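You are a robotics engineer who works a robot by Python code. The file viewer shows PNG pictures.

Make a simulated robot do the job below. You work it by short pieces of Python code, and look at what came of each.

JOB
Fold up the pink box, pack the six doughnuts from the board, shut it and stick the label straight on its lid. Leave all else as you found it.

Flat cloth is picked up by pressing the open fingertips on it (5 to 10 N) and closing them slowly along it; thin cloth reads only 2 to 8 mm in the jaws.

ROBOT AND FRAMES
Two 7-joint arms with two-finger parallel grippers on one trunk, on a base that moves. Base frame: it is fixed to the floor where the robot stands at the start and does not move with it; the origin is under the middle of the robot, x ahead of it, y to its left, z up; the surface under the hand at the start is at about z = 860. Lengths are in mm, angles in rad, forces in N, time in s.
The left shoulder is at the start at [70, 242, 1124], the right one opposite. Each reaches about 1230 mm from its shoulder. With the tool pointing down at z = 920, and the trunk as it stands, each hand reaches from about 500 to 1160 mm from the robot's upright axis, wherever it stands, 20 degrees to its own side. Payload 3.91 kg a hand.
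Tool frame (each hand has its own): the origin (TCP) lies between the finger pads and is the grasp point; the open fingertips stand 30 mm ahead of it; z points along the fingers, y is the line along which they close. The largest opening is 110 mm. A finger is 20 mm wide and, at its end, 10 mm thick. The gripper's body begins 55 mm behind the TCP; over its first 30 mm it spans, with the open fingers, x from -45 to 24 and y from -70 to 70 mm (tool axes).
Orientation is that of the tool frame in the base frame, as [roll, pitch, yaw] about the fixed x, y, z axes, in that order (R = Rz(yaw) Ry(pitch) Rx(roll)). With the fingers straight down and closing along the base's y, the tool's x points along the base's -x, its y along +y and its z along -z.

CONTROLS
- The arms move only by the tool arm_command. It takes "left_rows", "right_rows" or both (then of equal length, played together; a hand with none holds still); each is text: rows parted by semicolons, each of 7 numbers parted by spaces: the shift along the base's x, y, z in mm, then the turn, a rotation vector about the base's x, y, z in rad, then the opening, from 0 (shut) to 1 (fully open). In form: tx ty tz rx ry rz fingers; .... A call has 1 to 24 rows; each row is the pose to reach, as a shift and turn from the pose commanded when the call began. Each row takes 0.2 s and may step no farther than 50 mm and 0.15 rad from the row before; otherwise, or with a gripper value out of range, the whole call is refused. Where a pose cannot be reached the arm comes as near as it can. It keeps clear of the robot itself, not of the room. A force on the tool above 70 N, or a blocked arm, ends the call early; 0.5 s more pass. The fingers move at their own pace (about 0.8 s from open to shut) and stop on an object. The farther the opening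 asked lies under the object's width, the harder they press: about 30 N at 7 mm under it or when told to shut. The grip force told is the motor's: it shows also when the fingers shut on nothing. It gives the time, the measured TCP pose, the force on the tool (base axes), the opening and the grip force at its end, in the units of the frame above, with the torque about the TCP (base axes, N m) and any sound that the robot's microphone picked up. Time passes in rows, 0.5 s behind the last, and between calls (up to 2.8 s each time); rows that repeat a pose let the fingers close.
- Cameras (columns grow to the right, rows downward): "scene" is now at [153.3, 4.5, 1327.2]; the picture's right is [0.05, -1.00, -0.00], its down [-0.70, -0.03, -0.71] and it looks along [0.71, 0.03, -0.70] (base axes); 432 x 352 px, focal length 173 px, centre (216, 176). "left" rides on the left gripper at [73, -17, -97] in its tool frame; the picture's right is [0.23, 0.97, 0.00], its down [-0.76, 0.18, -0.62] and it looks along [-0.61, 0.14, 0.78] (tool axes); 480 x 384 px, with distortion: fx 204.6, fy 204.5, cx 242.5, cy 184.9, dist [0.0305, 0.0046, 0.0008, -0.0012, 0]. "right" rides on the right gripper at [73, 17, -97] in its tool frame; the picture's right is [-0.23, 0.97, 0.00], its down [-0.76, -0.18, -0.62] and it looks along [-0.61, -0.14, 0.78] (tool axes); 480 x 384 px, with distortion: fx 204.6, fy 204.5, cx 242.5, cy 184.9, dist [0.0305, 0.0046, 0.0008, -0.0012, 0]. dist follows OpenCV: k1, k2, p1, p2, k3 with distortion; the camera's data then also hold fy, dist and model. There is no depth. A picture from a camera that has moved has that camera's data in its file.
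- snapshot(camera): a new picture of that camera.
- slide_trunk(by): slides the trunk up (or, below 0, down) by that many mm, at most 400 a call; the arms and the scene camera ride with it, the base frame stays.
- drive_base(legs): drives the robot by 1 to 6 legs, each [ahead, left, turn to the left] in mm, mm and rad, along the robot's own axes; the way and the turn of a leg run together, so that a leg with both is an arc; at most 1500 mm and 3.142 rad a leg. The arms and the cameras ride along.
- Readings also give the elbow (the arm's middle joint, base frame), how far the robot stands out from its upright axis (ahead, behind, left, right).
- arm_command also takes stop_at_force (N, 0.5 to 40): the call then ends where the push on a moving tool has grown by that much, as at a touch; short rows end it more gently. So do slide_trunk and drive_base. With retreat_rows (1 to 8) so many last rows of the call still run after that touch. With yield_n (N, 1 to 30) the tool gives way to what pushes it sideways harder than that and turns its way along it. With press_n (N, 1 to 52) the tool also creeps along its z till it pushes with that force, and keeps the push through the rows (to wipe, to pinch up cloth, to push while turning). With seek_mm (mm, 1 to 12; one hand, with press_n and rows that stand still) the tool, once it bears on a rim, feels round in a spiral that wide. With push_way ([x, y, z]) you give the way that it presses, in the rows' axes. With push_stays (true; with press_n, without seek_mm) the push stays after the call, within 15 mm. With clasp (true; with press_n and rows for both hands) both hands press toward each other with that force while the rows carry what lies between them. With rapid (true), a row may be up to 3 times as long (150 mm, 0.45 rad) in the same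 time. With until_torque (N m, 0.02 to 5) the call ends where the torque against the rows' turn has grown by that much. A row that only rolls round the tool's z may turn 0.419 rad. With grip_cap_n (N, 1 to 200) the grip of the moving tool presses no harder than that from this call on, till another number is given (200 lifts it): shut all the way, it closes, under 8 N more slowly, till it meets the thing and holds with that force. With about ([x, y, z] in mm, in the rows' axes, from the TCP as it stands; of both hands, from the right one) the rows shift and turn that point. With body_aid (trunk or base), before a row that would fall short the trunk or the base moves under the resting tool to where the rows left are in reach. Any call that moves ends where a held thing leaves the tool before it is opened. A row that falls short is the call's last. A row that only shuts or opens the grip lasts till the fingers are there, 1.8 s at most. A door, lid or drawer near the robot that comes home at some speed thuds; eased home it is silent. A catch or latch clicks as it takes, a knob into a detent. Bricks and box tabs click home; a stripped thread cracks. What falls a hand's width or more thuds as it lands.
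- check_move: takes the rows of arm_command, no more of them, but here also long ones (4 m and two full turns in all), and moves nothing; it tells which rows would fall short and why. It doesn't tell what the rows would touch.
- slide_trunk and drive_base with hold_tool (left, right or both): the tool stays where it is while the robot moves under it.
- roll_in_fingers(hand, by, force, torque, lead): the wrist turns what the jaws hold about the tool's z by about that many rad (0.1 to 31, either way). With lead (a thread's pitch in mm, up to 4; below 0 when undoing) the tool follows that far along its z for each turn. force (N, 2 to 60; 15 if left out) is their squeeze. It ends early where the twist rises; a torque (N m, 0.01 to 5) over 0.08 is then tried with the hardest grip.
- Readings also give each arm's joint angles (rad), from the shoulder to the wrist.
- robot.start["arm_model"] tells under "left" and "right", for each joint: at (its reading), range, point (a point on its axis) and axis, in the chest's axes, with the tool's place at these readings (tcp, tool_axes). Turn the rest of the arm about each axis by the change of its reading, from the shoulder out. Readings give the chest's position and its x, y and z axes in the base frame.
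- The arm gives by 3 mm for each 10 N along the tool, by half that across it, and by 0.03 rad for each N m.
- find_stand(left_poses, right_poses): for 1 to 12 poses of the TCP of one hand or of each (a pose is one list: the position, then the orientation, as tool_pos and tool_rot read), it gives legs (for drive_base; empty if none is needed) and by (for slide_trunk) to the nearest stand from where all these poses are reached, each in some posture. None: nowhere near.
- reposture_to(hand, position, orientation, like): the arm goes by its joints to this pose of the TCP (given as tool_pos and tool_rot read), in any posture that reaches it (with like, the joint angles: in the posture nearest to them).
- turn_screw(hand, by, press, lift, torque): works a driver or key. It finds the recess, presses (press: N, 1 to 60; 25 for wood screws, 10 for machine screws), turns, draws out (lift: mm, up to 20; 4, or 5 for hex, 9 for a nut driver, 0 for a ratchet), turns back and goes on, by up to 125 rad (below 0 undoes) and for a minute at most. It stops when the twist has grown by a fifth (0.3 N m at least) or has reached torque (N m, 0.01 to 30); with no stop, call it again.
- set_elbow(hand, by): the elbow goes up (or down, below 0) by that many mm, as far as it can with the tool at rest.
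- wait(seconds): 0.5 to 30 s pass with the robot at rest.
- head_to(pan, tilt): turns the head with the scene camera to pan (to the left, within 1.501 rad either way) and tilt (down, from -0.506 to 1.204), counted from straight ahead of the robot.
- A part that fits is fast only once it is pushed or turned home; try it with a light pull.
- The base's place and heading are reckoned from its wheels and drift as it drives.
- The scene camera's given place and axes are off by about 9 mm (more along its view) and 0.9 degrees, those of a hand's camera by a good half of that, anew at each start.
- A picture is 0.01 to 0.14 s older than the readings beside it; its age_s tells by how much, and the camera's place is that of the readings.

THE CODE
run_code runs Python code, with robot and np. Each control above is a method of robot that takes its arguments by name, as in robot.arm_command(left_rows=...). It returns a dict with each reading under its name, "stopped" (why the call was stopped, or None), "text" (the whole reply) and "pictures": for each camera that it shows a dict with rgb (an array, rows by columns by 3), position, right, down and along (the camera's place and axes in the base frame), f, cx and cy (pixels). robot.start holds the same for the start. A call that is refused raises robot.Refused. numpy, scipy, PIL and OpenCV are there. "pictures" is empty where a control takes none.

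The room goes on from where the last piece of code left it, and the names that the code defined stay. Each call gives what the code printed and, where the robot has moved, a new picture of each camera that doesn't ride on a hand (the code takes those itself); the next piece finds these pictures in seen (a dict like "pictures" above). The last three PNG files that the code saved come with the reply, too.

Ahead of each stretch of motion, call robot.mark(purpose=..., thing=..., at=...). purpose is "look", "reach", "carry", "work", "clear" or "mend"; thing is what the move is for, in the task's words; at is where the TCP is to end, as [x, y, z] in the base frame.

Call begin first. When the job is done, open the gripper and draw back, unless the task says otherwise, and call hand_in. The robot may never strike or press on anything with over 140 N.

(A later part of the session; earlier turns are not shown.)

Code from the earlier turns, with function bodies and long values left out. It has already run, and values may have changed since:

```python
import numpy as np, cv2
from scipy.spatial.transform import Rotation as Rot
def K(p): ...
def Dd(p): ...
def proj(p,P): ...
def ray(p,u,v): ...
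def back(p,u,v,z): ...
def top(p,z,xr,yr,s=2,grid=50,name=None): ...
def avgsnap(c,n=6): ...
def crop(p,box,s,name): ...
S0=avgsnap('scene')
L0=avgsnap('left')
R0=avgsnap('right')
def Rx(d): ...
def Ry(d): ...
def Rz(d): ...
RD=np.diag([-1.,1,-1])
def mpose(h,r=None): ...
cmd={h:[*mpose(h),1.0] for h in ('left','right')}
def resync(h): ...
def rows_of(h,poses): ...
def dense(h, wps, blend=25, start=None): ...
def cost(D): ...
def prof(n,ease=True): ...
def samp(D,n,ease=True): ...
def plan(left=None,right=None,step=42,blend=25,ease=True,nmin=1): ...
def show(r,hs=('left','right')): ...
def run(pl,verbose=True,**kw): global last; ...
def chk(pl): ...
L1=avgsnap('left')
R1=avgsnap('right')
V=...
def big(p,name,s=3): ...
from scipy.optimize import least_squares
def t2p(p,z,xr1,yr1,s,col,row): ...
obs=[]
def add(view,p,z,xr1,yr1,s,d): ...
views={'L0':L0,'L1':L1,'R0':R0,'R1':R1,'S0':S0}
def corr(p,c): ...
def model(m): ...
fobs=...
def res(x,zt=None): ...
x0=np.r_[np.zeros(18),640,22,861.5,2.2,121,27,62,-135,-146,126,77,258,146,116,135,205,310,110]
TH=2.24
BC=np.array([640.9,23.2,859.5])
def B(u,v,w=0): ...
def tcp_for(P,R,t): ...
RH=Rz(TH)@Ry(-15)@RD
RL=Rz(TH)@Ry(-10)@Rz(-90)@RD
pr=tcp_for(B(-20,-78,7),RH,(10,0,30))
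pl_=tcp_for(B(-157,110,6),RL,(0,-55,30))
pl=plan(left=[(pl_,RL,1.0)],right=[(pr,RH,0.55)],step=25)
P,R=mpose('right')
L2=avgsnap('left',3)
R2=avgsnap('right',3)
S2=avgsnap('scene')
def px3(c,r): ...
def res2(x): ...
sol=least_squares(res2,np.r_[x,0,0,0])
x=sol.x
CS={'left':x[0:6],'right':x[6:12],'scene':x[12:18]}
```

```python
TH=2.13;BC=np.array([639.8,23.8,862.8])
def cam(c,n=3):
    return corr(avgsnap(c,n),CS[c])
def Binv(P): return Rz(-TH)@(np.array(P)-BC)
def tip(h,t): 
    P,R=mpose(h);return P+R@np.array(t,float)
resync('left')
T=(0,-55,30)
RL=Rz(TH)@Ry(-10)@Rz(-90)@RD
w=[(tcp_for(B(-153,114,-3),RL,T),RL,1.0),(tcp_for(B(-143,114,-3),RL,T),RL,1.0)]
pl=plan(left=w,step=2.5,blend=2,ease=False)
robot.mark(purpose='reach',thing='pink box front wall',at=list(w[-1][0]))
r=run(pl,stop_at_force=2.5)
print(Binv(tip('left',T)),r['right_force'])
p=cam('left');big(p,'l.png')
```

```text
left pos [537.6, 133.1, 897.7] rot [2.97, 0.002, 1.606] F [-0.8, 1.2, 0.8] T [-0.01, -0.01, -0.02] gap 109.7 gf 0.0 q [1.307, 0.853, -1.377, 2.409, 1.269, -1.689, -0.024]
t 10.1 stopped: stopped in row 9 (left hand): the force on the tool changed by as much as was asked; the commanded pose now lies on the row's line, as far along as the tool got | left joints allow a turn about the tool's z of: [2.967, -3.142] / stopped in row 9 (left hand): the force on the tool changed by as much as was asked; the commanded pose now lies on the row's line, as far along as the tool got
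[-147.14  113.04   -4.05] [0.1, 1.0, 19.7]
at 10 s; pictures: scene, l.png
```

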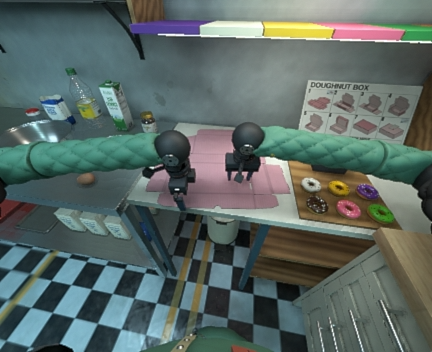

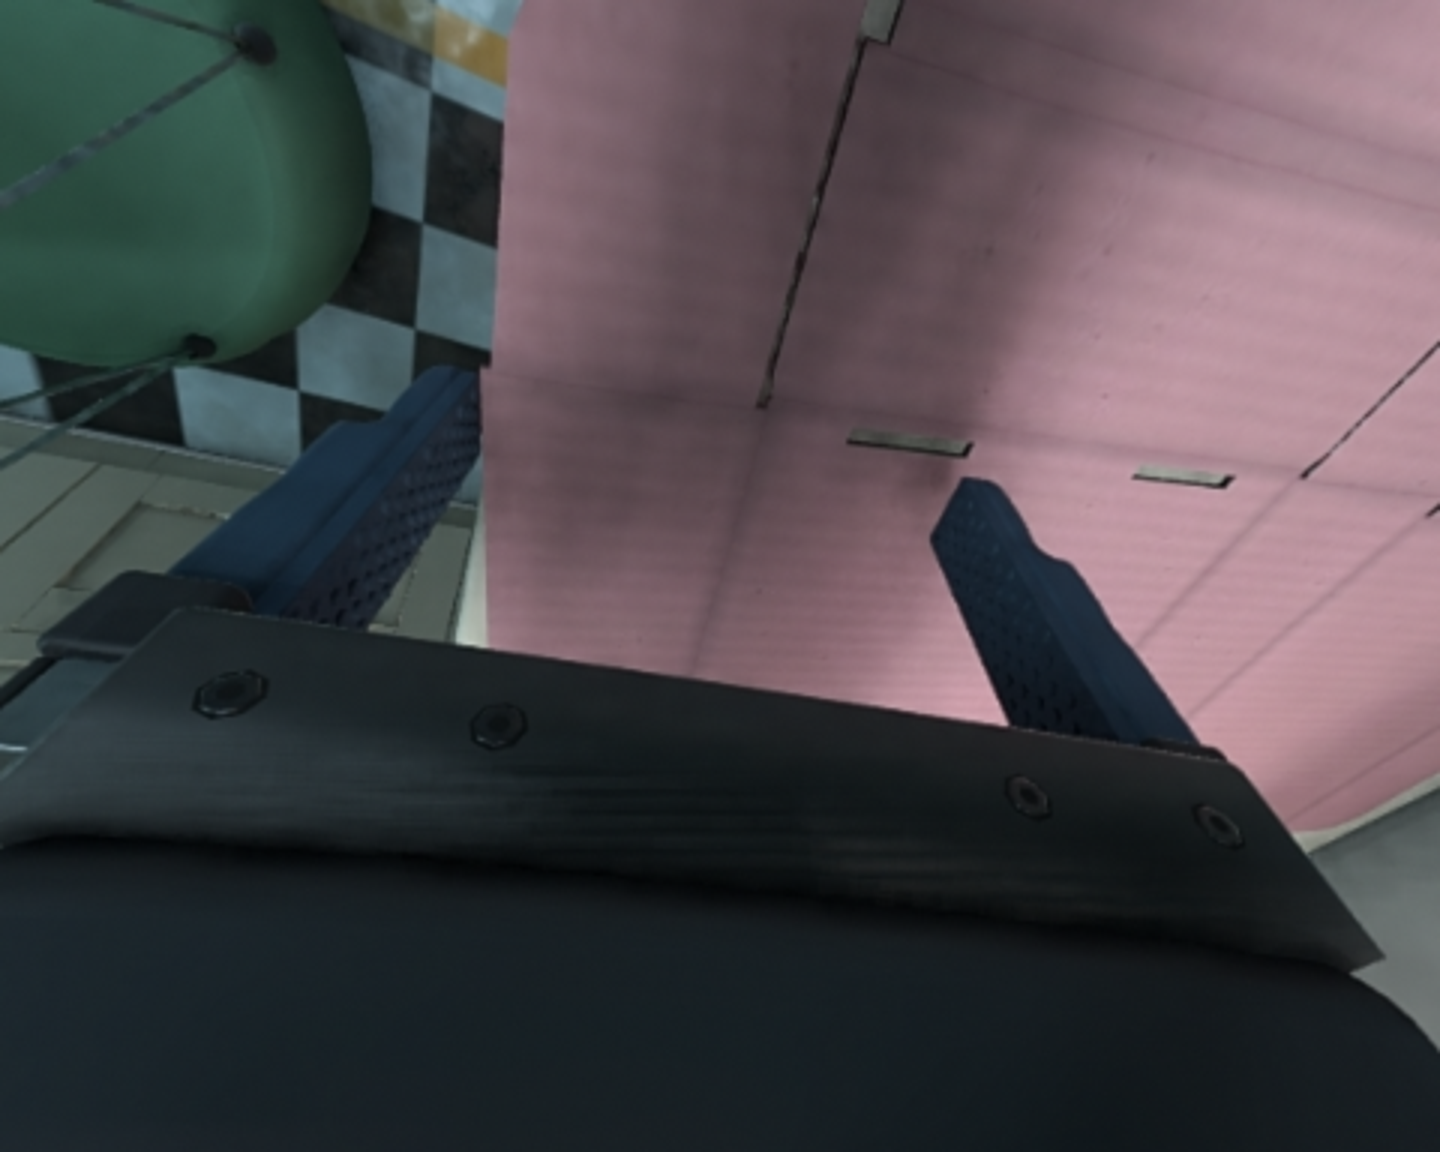

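```python
resync('left')
Tc=(0,-55,27)
print(Binv(tip('left',Tc)))
ps=[]
for al,rad in [(1,61.7),(3,61.2),(7,61),(13,61),(20,61),(28,61),(36,61)]:
    a=np.radians(al);ps.append((tcp_for(B(-84-rad*np.cos(a),113,-0.75+rad*np.sin(a)),RL,Tc),RL,1.0))
robot.mark(purpose='work',thing='pink box front wall (fold up)',at=list(ps[-1][0]))
r=run({'left':ps})
print(Binv(tip('left',Tc)),r['right_force'])
p=cam('left');big(p,'l.png')
```

```text
[-147.65  113.05   -1.09]
left pos [552.4, 132.9, 934.0] rot [2.96, 0.001, 1.614] F [0.1, -0.3, 0.5] T [0.0, 0.05, 0.0] gap 109.7 gf 0.1 q [1.353, 0.843, -1.333, 2.388, 1.337, -1.721, -0.031]
t 11.9 stopped: None | left joints allow a turn about the tool's z of: [2.967, -3.142]
[-132.5   111.94   34.71] [0.8, 0.9, 19.6]
at 12 s; pictures: scene, l.png
```

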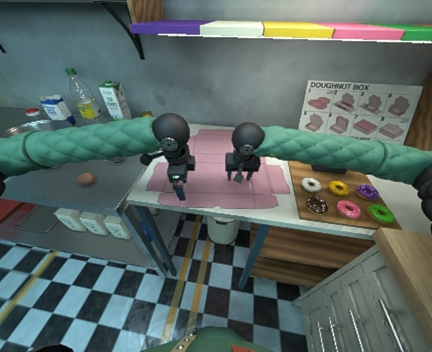

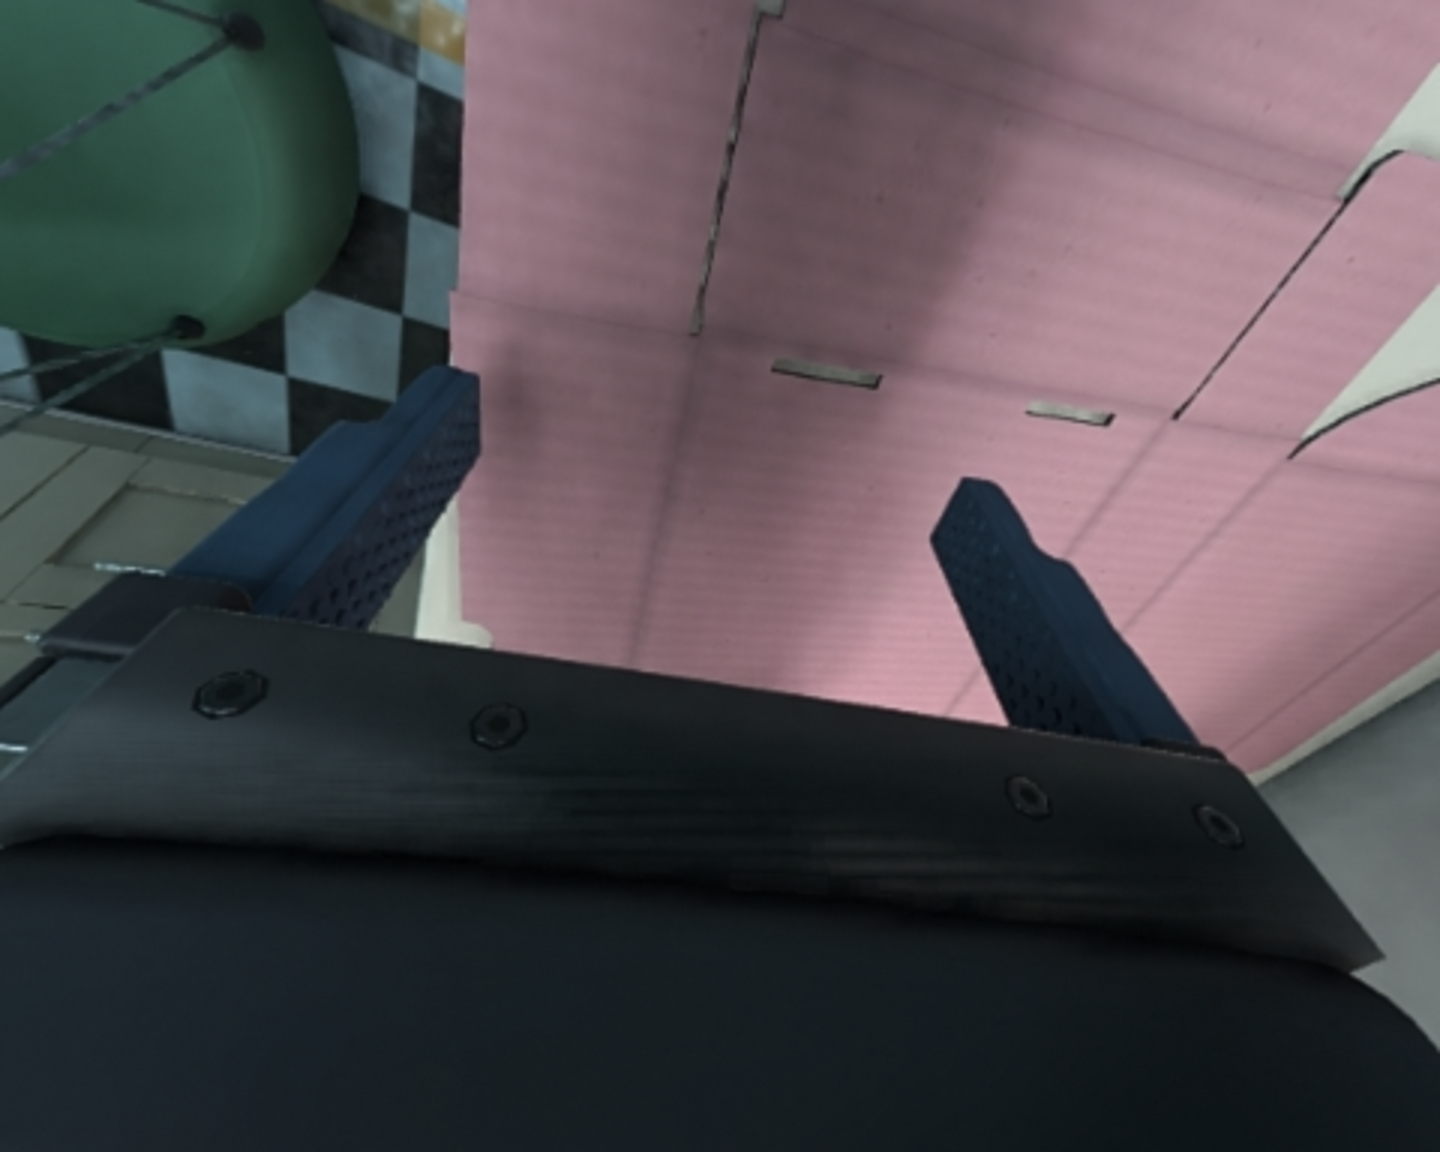

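```python
L4=avgsnap('left',4);V['L4']=(L4,mpose('left'));views['L4']=L4
pc=corr(L4,CS['left'])
top(pc,862.8,(470,800),(20,230),4,10,'topL.png')
M=model(x[22:36])
for k,(c,rw) in dict(FLn=(774,365),FLf=(881,381),BLn=(1028,407),BLf=(1112,420),wFL=(450,291),lidL=(1290,459)).items():
    print(k,Binv(back(pc,*px3(c,rw),862.8)),M[k])
crop(L4,(130,70,330,180),7,'c1.png')
```

```text
FLn [-58.64 121.43   0.  ] (np.float64(-62.099094707668904), np.float64(122.20246510888846))
FLf [-24.19 121.88   0.  ] (np.float64(-27.326880214310425), np.float64(122.20246510888846))
BLn [ 30.02 121.07   0.  ] (np.float64(27.326880214310425), np.float64(122.20246510888846))
BLf [ 64.34 121.07   0.  ] (np.float64(62.099094707668904), np.float64(122.20246510888846))
wFL [-143.85  126.02    0.  ] (np.float64(-147.0033150709271), np.float64(125.7125864263757))
lidL [151.6 116.4   0. ] (np.float64(148.98346203800398), np.float64(118.58294053703956))
at 12 s; pictures: topL.png, c1.png
```

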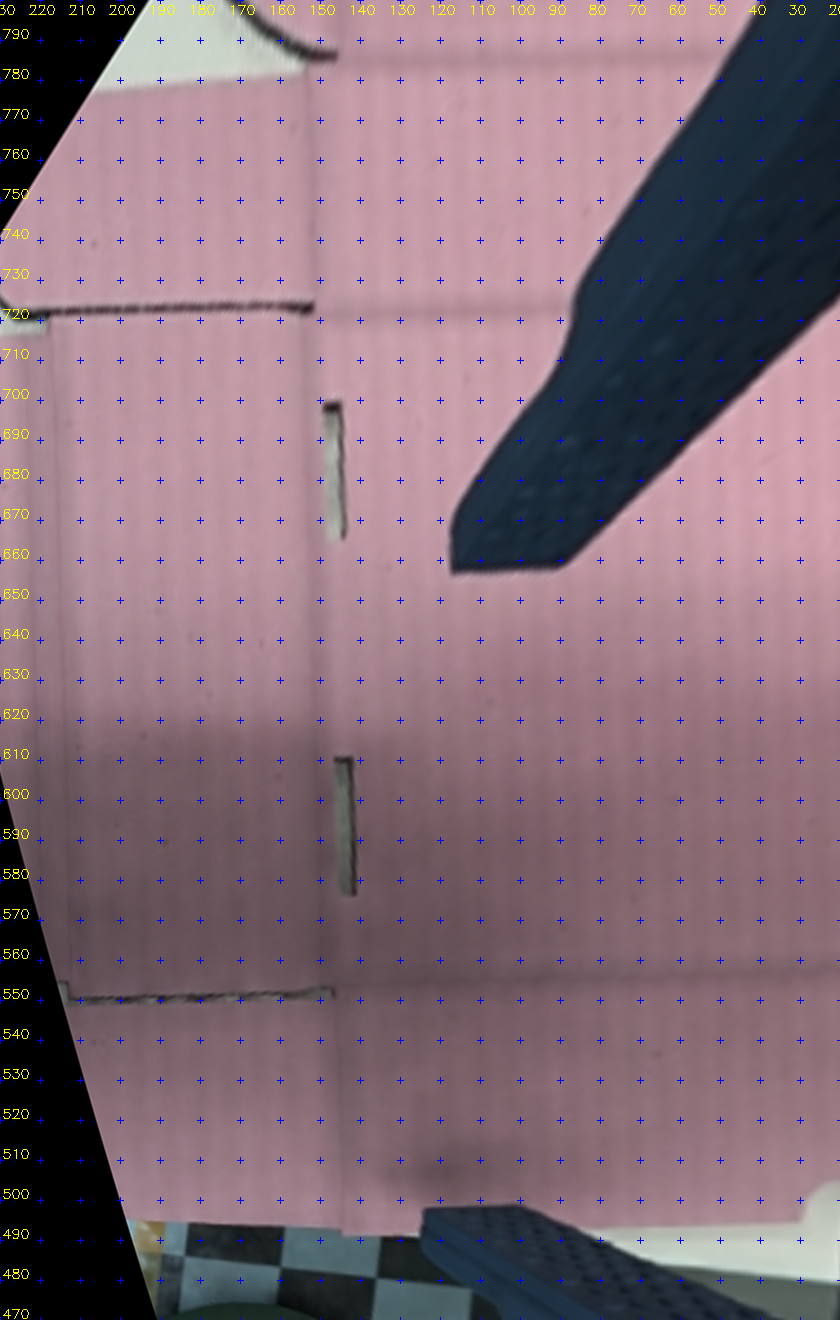

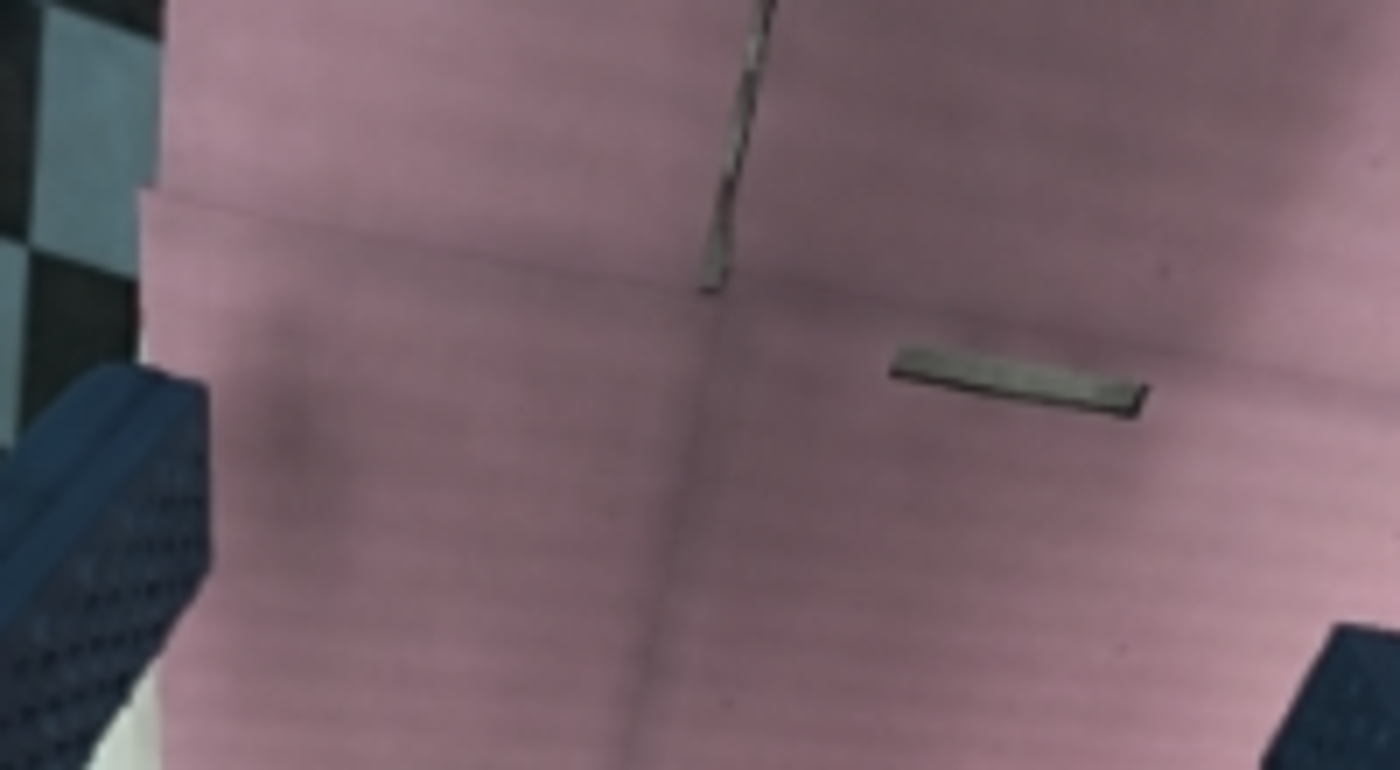

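```python
def fitpose(pc,pts,z=862.8):
    # pts: list of ((u,v),(col3,row3))
    A=np.array([a for a,_ in pts],float);Bp=np.array([back(pc,*px3(*b),z)[:2] for _,b in pts])
    a0=A.mean(0);b0=Bp.mean(0);H=(A-a0).T@(Bp-b0);th=np.arctan2(H[0,1]-H[1,0],H[0,0]+H[1,1])
    Rm=Rz(np.degrees(th))[:2,:2];c=b0-Rm@a0
    print('fit',c,np.degrees(th),'res',np.abs(Bp-(A@Rm.T+c)).max())
    return np.r_[c,z],np.degrees(th)
BC,TH=fitpose(pc,[(M[k],b) for k,b in dict(FLn=(774,365),FLf=(881,381),BLn=(1028,407),BLf=(1112,420),wFL=(450,291),lidL=(1290,459)).items()])
TH=1.5;BC=B(0,122)-Rz(TH)@np.array([0,122,0]) if False else BC
print(BC,TH)
robot.mark(purpose='work',thing='pink box floor (hold it down)',at=list(mpose('right')[0]))
resync('right')
r=run({'right':[tuple(cmd['right'])]*3},press_n=36,push_way=[0,0,-1],push_stays=True)
resync('left')
RL=Rz(TH)@Ry(-1.6)@Rz(-90)@RD
w=[(tcp_for(B(-151,80,14),RL,T),RL,1.0),(tcp_for(B(-151,70,3),RL,T),RL,1.0)]
robot.mark(purpose='mend',thing='pink box front wall',at=list(w[-1][0]))
r=run(plan(left=w,step=18,blend=6))
resync('left');print(Binv(tip('left',T)),Binv(tip('left',(0,55,30))))
p0,R0_,g=cmd['left']
r=run({'left':[(p0+[0,0,-d],R0_,g) for d in np.arange(1.5,10,1.5)]},stop_at_force=2.5)
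print(Binv(tip('left',T)),Binv(tip('left',(0,55,30))),r['right_force'])
p=cam('left');big(p,'l.png')
```

```text
fit [641.75  23.01] 1.6802101817836301 res 0.6505131386462608
[641.75  23.01 862.8 ] 1.5
right pos [625.6, -54.7, 894.6] rot [-3.141, 0.27, -3.109] F [1.0, 0.4, 36.3] T [0.02, 0.02, -0.23] gap 60.4 gf 0.0 q [1.354, 0.677, -1.433, 2.215, -1.981, 1.646, -1.677]
t 12.7 stopped: None | right joints allow a turn about the tool's z of: [4.887, -1.396]
left pos [542.8, 91.4, 898.3] rot [3.118, -0.002, 1.596] F [-0.2, 0.3, -0.4] T [0.0, -0.03, 0.04] gap 109.7 gf 0.1 q [1.306, 0.745, -1.363, 2.316, 1.412, -1.723, -0.01]
t 14.2 stopped: None | left joints allow a turn about the tool's z of: [2.967, -2.967]
[-151.41   71.08    4.21] [-41.44  70.96   6.81]
left pos [542.7, 91.4, 890.6] rot [3.116, -0.001, 1.598] F [1.0, -0.4, 0.4] T [0.0, -0.04, 0.02] gap 109.7 gf 0.0 q [1.297, 0.749, -1.368, 2.316, 1.398, -1.716, -0.014]
t 16.1 stopped: stopped in row 6 (left hand): the force on the tool changed by as much as was asked; the commanded pose now lies on the row's line, as far along as the tool got | left joints allow a turn about the tool's z of: [2.967, -2.967] / stopped in row 6 (left hand): the force on the tool changed by as much as was asked; the commanded pose now lies on the row's line, as far along as the tool got
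[-151.44   70.94   -3.6 ] [-41.48  71.05  -0.78] [-0.7, 1.2, 35.8]
at 16 s; pictures: scene, l.png
```

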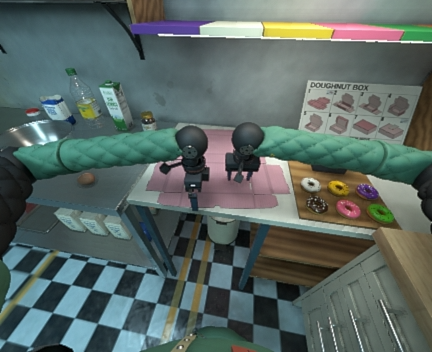

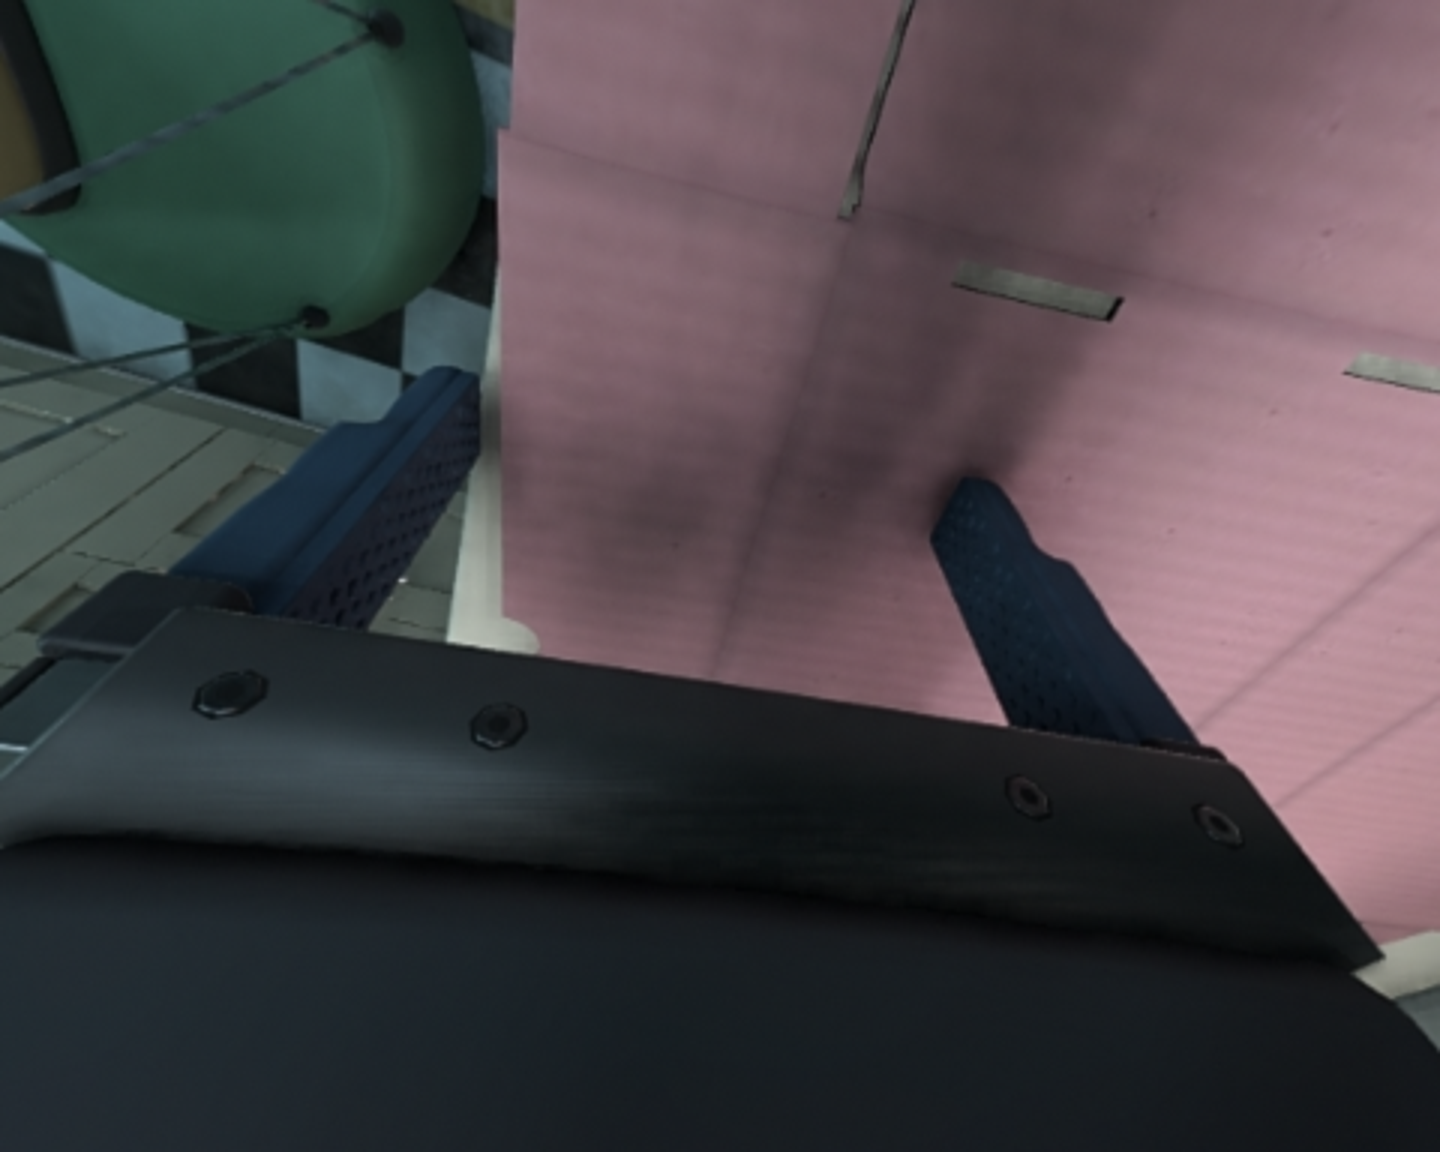

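```python
resync('left')
p0,R0_,g=cmd['left'];eu=Rz(TH)@np.array([1.,0,0]);ev=Rz(TH)@np.array([0,1.,0])
robot.mark(purpose='work',thing='pink box front wall (fold up)',at=list(p0+eu*10+[0,0,22]))
r=run({'left':[(p0+[0,0,0.7]+eu*d,R0_,g) for d in (1,2,3,3,3)]},press_n=7,push_way=list(eu))
c=Binv(tip('left',T));print(c,r['right_force'],r['right_ft_torque'])
if c[0]>-148.5 and c[0]<-142:
    p0,R0_,g=cmd['left'];ps=[]
    for al in [0.7,2,4,6.5,9,12,15,18,21]:
        a=np.radians(al);ps.append((p0+eu*63*(1-np.cos(a))+[0,0,63*np.sin(a)],R0_,g))
    r=run({'left':ps},press_n=7,push_way=list(eu))
    print(Binv(tip('left',T)),r['right_force'],r['right_ft_torque'])
p=cam('left');big(p,'l.png')
```

```text
left pos [548.1, 90.2, 891.6] rot [3.125, 0.001, 1.594] F [-8.7, 0.2, 0.2] T [-0.01, 0.22, -0.04] gap 109.7 gf 0.2 q [1.297, 0.745, -1.367, 2.3, 1.408, -1.717, -0.026]
t 17.2 stopped: None | left joints allow a turn about the tool's z of: [2.967, -2.967]
[-146.36   69.75   -2.11] [-0.3, 0.4, 34.5] [0.0, 0.06, -0.21]
left pos [558.1, 92.1, 915.4] rot [3.118, 0.001, 1.595] F [0.7, 0.5, 0.6] T [0.01, 0.03, 0.01] gap 109.7 gf 0.0 q [1.325, 0.742, -1.34, 2.286, 1.442, -1.735, -0.035]
t 19.5 stopped: None | left joints allow a turn about the tool's z of: [2.967, -2.967]
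[-136.09   71.34   21.31] [0.3, 0.9, 34.0] [0.01, 0.09, -0.24]
at 20 s; pictures: scene, l.png
```

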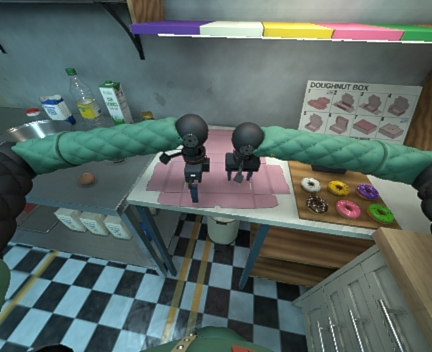

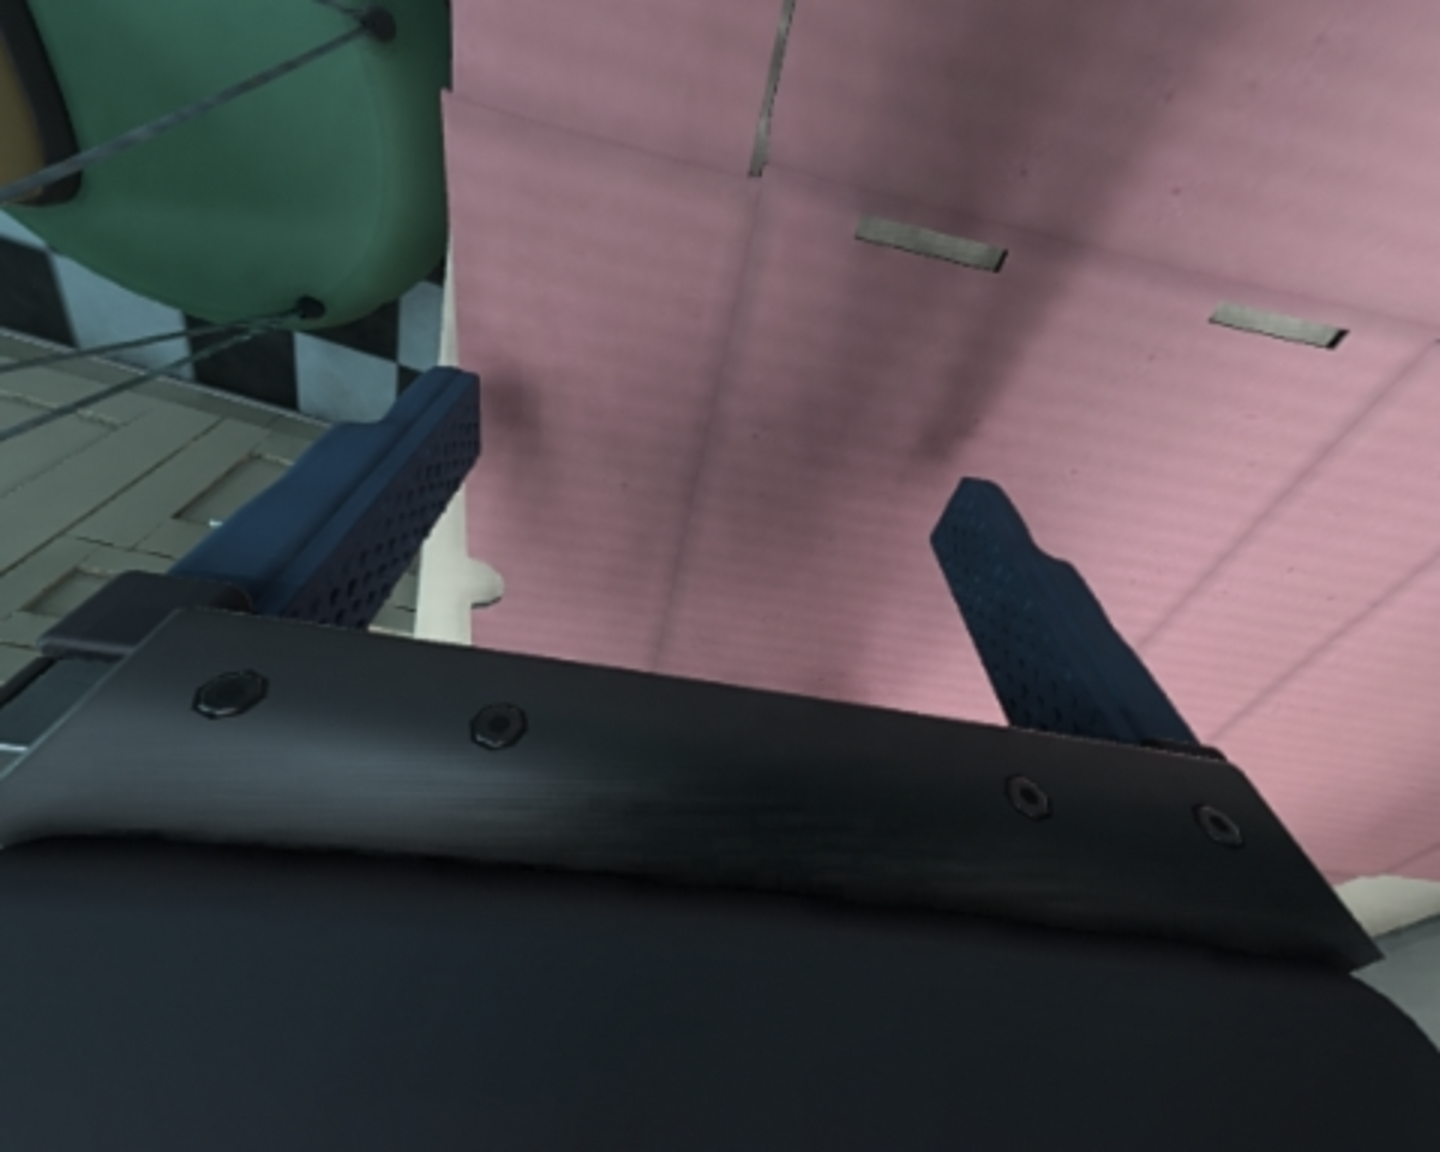

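```python
L5=avgsnap('left',5);pc=corr(L5,CS['left'])
BC,TH=fitpose(pc,[(M[k],b) for k,b in dict(FLn=(858,227),FLf=(1003,262),BLn=(1212,312),BLf=(1344,340)).items()])
def wallpt(al,s,v,sg=-1):
    a=np.radians(al);return B(sg*(84+s*np.cos(a)),v,s*np.sin(a))
for al in (0,3,6,10):
    print(al,proj(pc,wallpt(al,63,125.7))[0]*3+1,proj(pc,wallpt(al,52.5,0))[0]*3+1)
R5=cam('right',4)
big(R5,'r.png');crop(L5,(130,0,330,230),6,'c1.png')
```

```text
fit [643.21  22.88] 1.695698195757178 res 0.9692330673447032
0 [451.29  98.06] [509.96 586.43]
3 [446.14  99.06] [508.   592.19]
6 [441.79 100.38] [506.48 598.13]
10 [437.33 102.68] [505.16 606.29]
at 20 s; pictures: r.png, c1.png
```

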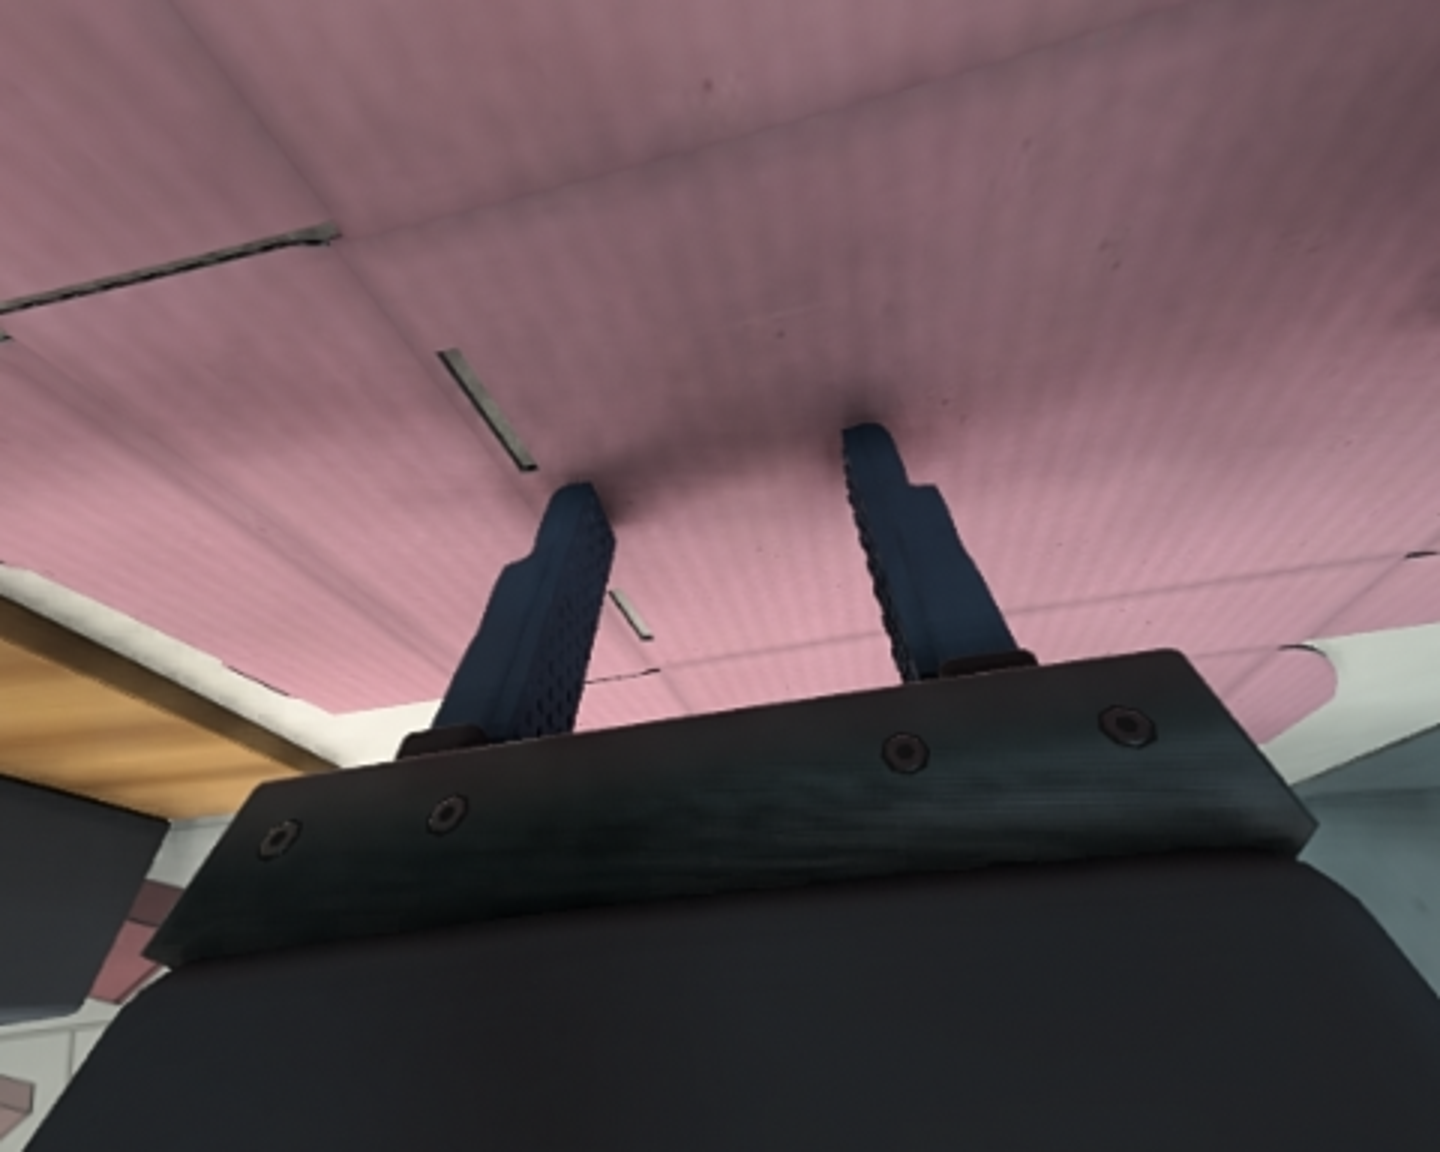

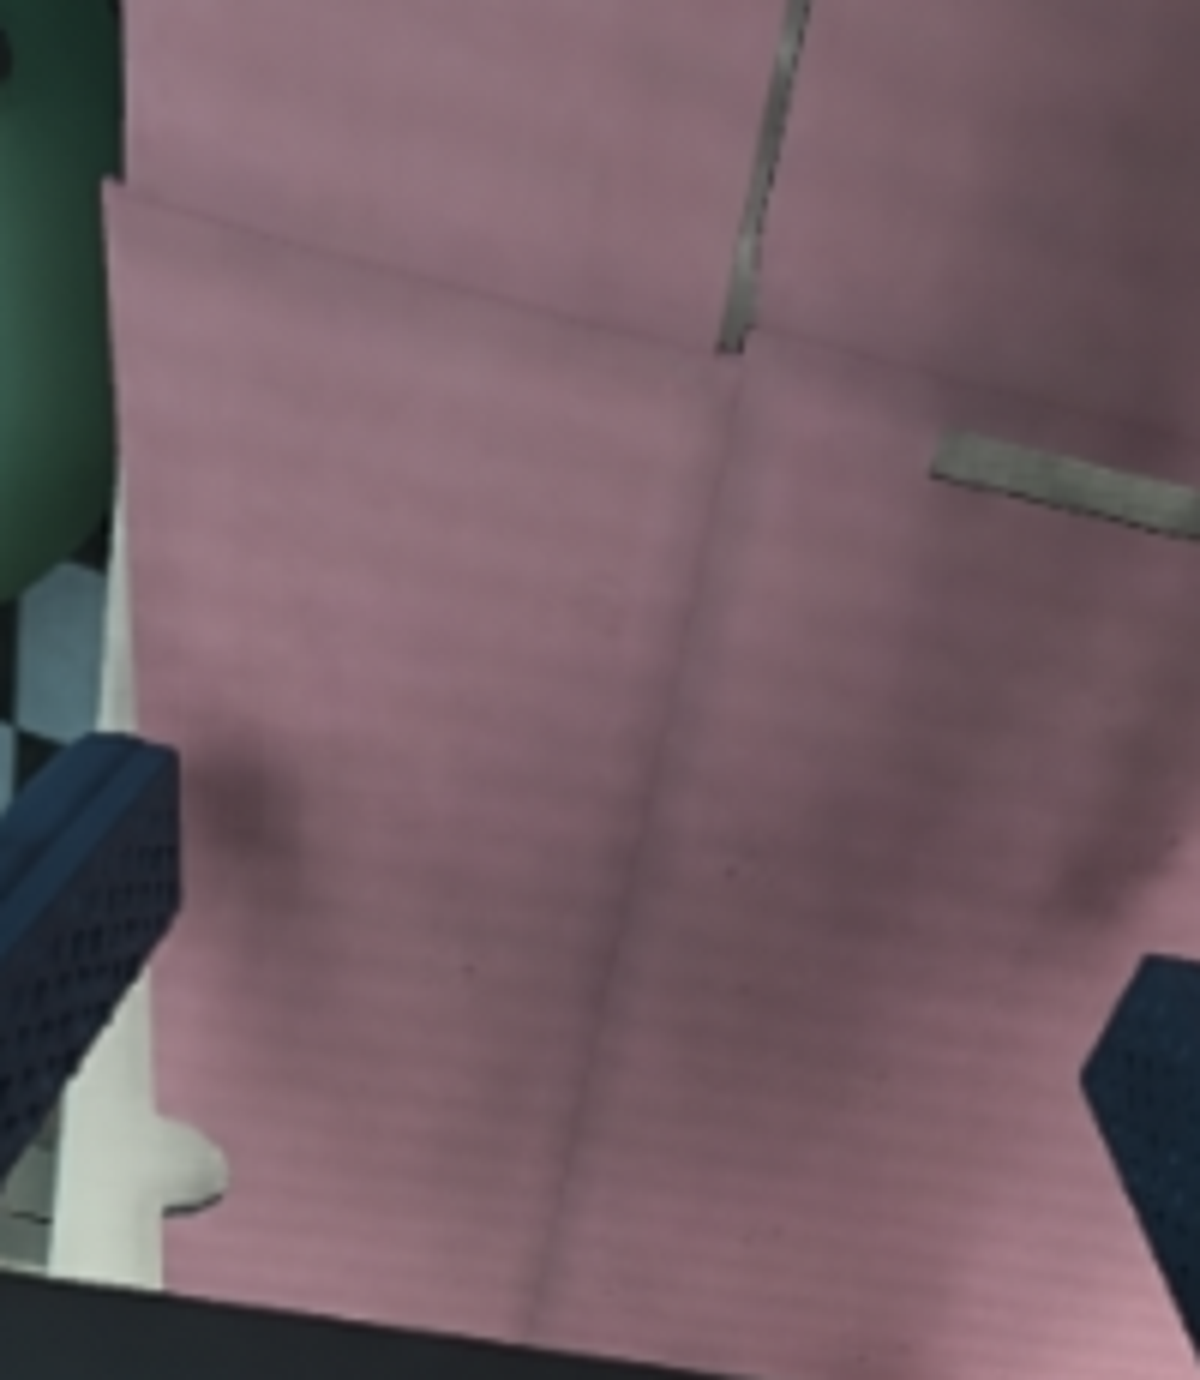

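```python
eu=Rz(TH)@np.array([1.,0,0]);ev=Rz(TH)@np.array([0,1.,0]);ez=np.array([0,0,1.])
resync('left')
RL=Rz(TH)@Ry(-2.8)@Rz(-90)@RD
w=[(tcp_for(B(-150,68,12),RL,T),RL,1.0),(tcp_for(B(-150,66,1),RL,T),RL,1.0)]
robot.mark(purpose='mend',thing='pink box front wall',at=list(w[-1][0]))
r=run(plan(left=w,step=14,blend=4),verbose=False)
resync('left');print(Binv(tip('left',T)),Binv(tip('left',(0,55,30))))
p0,R0_,g=cmd['left']
r=run({'left':[(p0+[0,0,-d],R0_,g) for d in np.arange(1.5,10,1.5)]},stop_at_force=3)
print(Binv(tip('left',T)),Binv(tip('left',(0,55,30))))
resync('left');p0,R0_,g=cmd['left']
robot.mark(purpose='work',thing='pink box front wall (fold up)',at=list(p0+eu*10+[0,0,22]))
r=run({'left':[(p0+eu*a-ez*b,R0_,g) for a,b in ((1,0),(2,0),(2,0),(2,1.5),(2,3))]},press_n=5,push_way=list(eu))
print(Binv(tip('left',T)),Binv(tip('left',(0,55,30))))
p=cam('left');big(p,'l.png')
```

```text
[-149.34   65.33    1.62] [-39.46  64.93   6.85]
left pos [545.7, 84.8, 891.6] rot [3.095, -0.005, 1.596] F [0.1, 0.2, -0.6] T [0.01, 0.02, -0.02] gap 109.7 gf 0.0 q [1.297, 0.733, -1.368, 2.314, 1.381, -1.724, -0.003]
t 22.1 stopped: stopped in row 4 (left hand): the force on the tool changed by as much as was asked; the commanded pose now lies on the row's line, as far along as the tool got | left joints allow a turn about the tool's z of: [2.967, -2.967] / stopped in row 4 (left hand): the force on the tool changed by as much as was asked; the commanded pose now lies on the row's line, as far along as the tool got
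[-149.17   65.17   -3.73] [-39.29  64.67   1.39]
left pos [546.6, 84.9, 892.0] rot [3.11, -0.004, 1.597] F [-5.3, -1.9, 7.5] T [-0.1, 0.63, 0.06] gap 109.7 gf 0.3 q [1.295, 0.733, -1.367, 2.302, 1.391, -1.723, -0.012]
t 23.5 stopped: None | left joints allow a turn about the tool's z of: [2.967, -2.967]
[-148.75   65.16   -2.52] [-38.81  64.77   0.95]
at 24 s; pictures: scene, l.png
```

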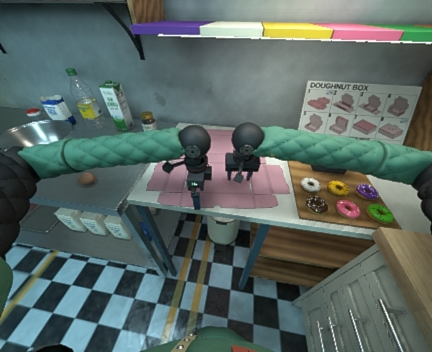

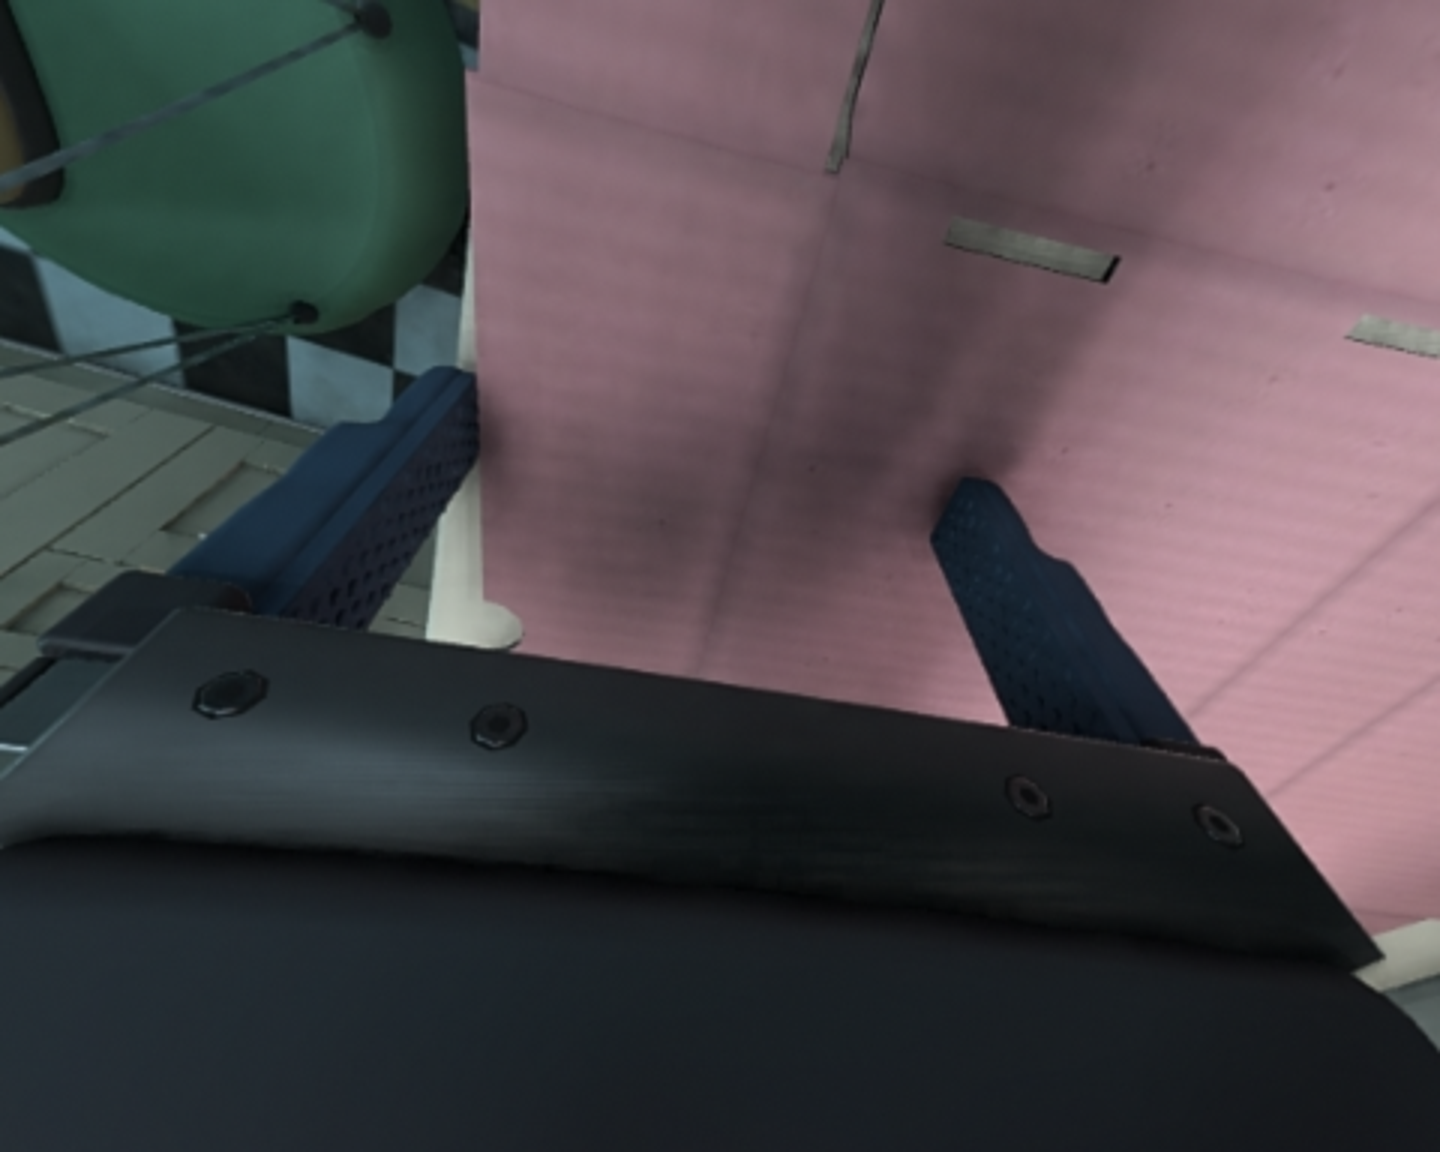

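```python
resync('left');p0,R0_,g=cmd['left'];ps=[]
for al in [0,1,3,6,9,12,15]:
    a=np.radians(al);ps.append((p0+eu*63*(1-np.cos(a))+[0,0,2+63*np.sin(a)],R0_,g))
r=run({'left':ps},press_n=5,push_way=list(eu))
print(Binv(tip('left',T)),r['right_force'],r['right_ft_torque'])
p=cam('left');big(p,'l.png')
```

```text
left pos [550.8, 84.3, 907.2] rot [3.097, -0.004, 1.596] F [0.4, -0.7, -0.4] T [0.0, 0.0, 0.01] gap 109.7 gf 0.0 q [1.314, 0.73, -1.351, 2.306, 1.407, -1.738, -0.005]
t 25.4 stopped: None | left joints allow a turn about the tool's z of: [2.967, -2.967]
[-144.16   64.49   11.98] [0.0, 1.3, 35.7] [-0.01, 0.06, -0.21]
at 25 s; pictures: scene, l.png
```

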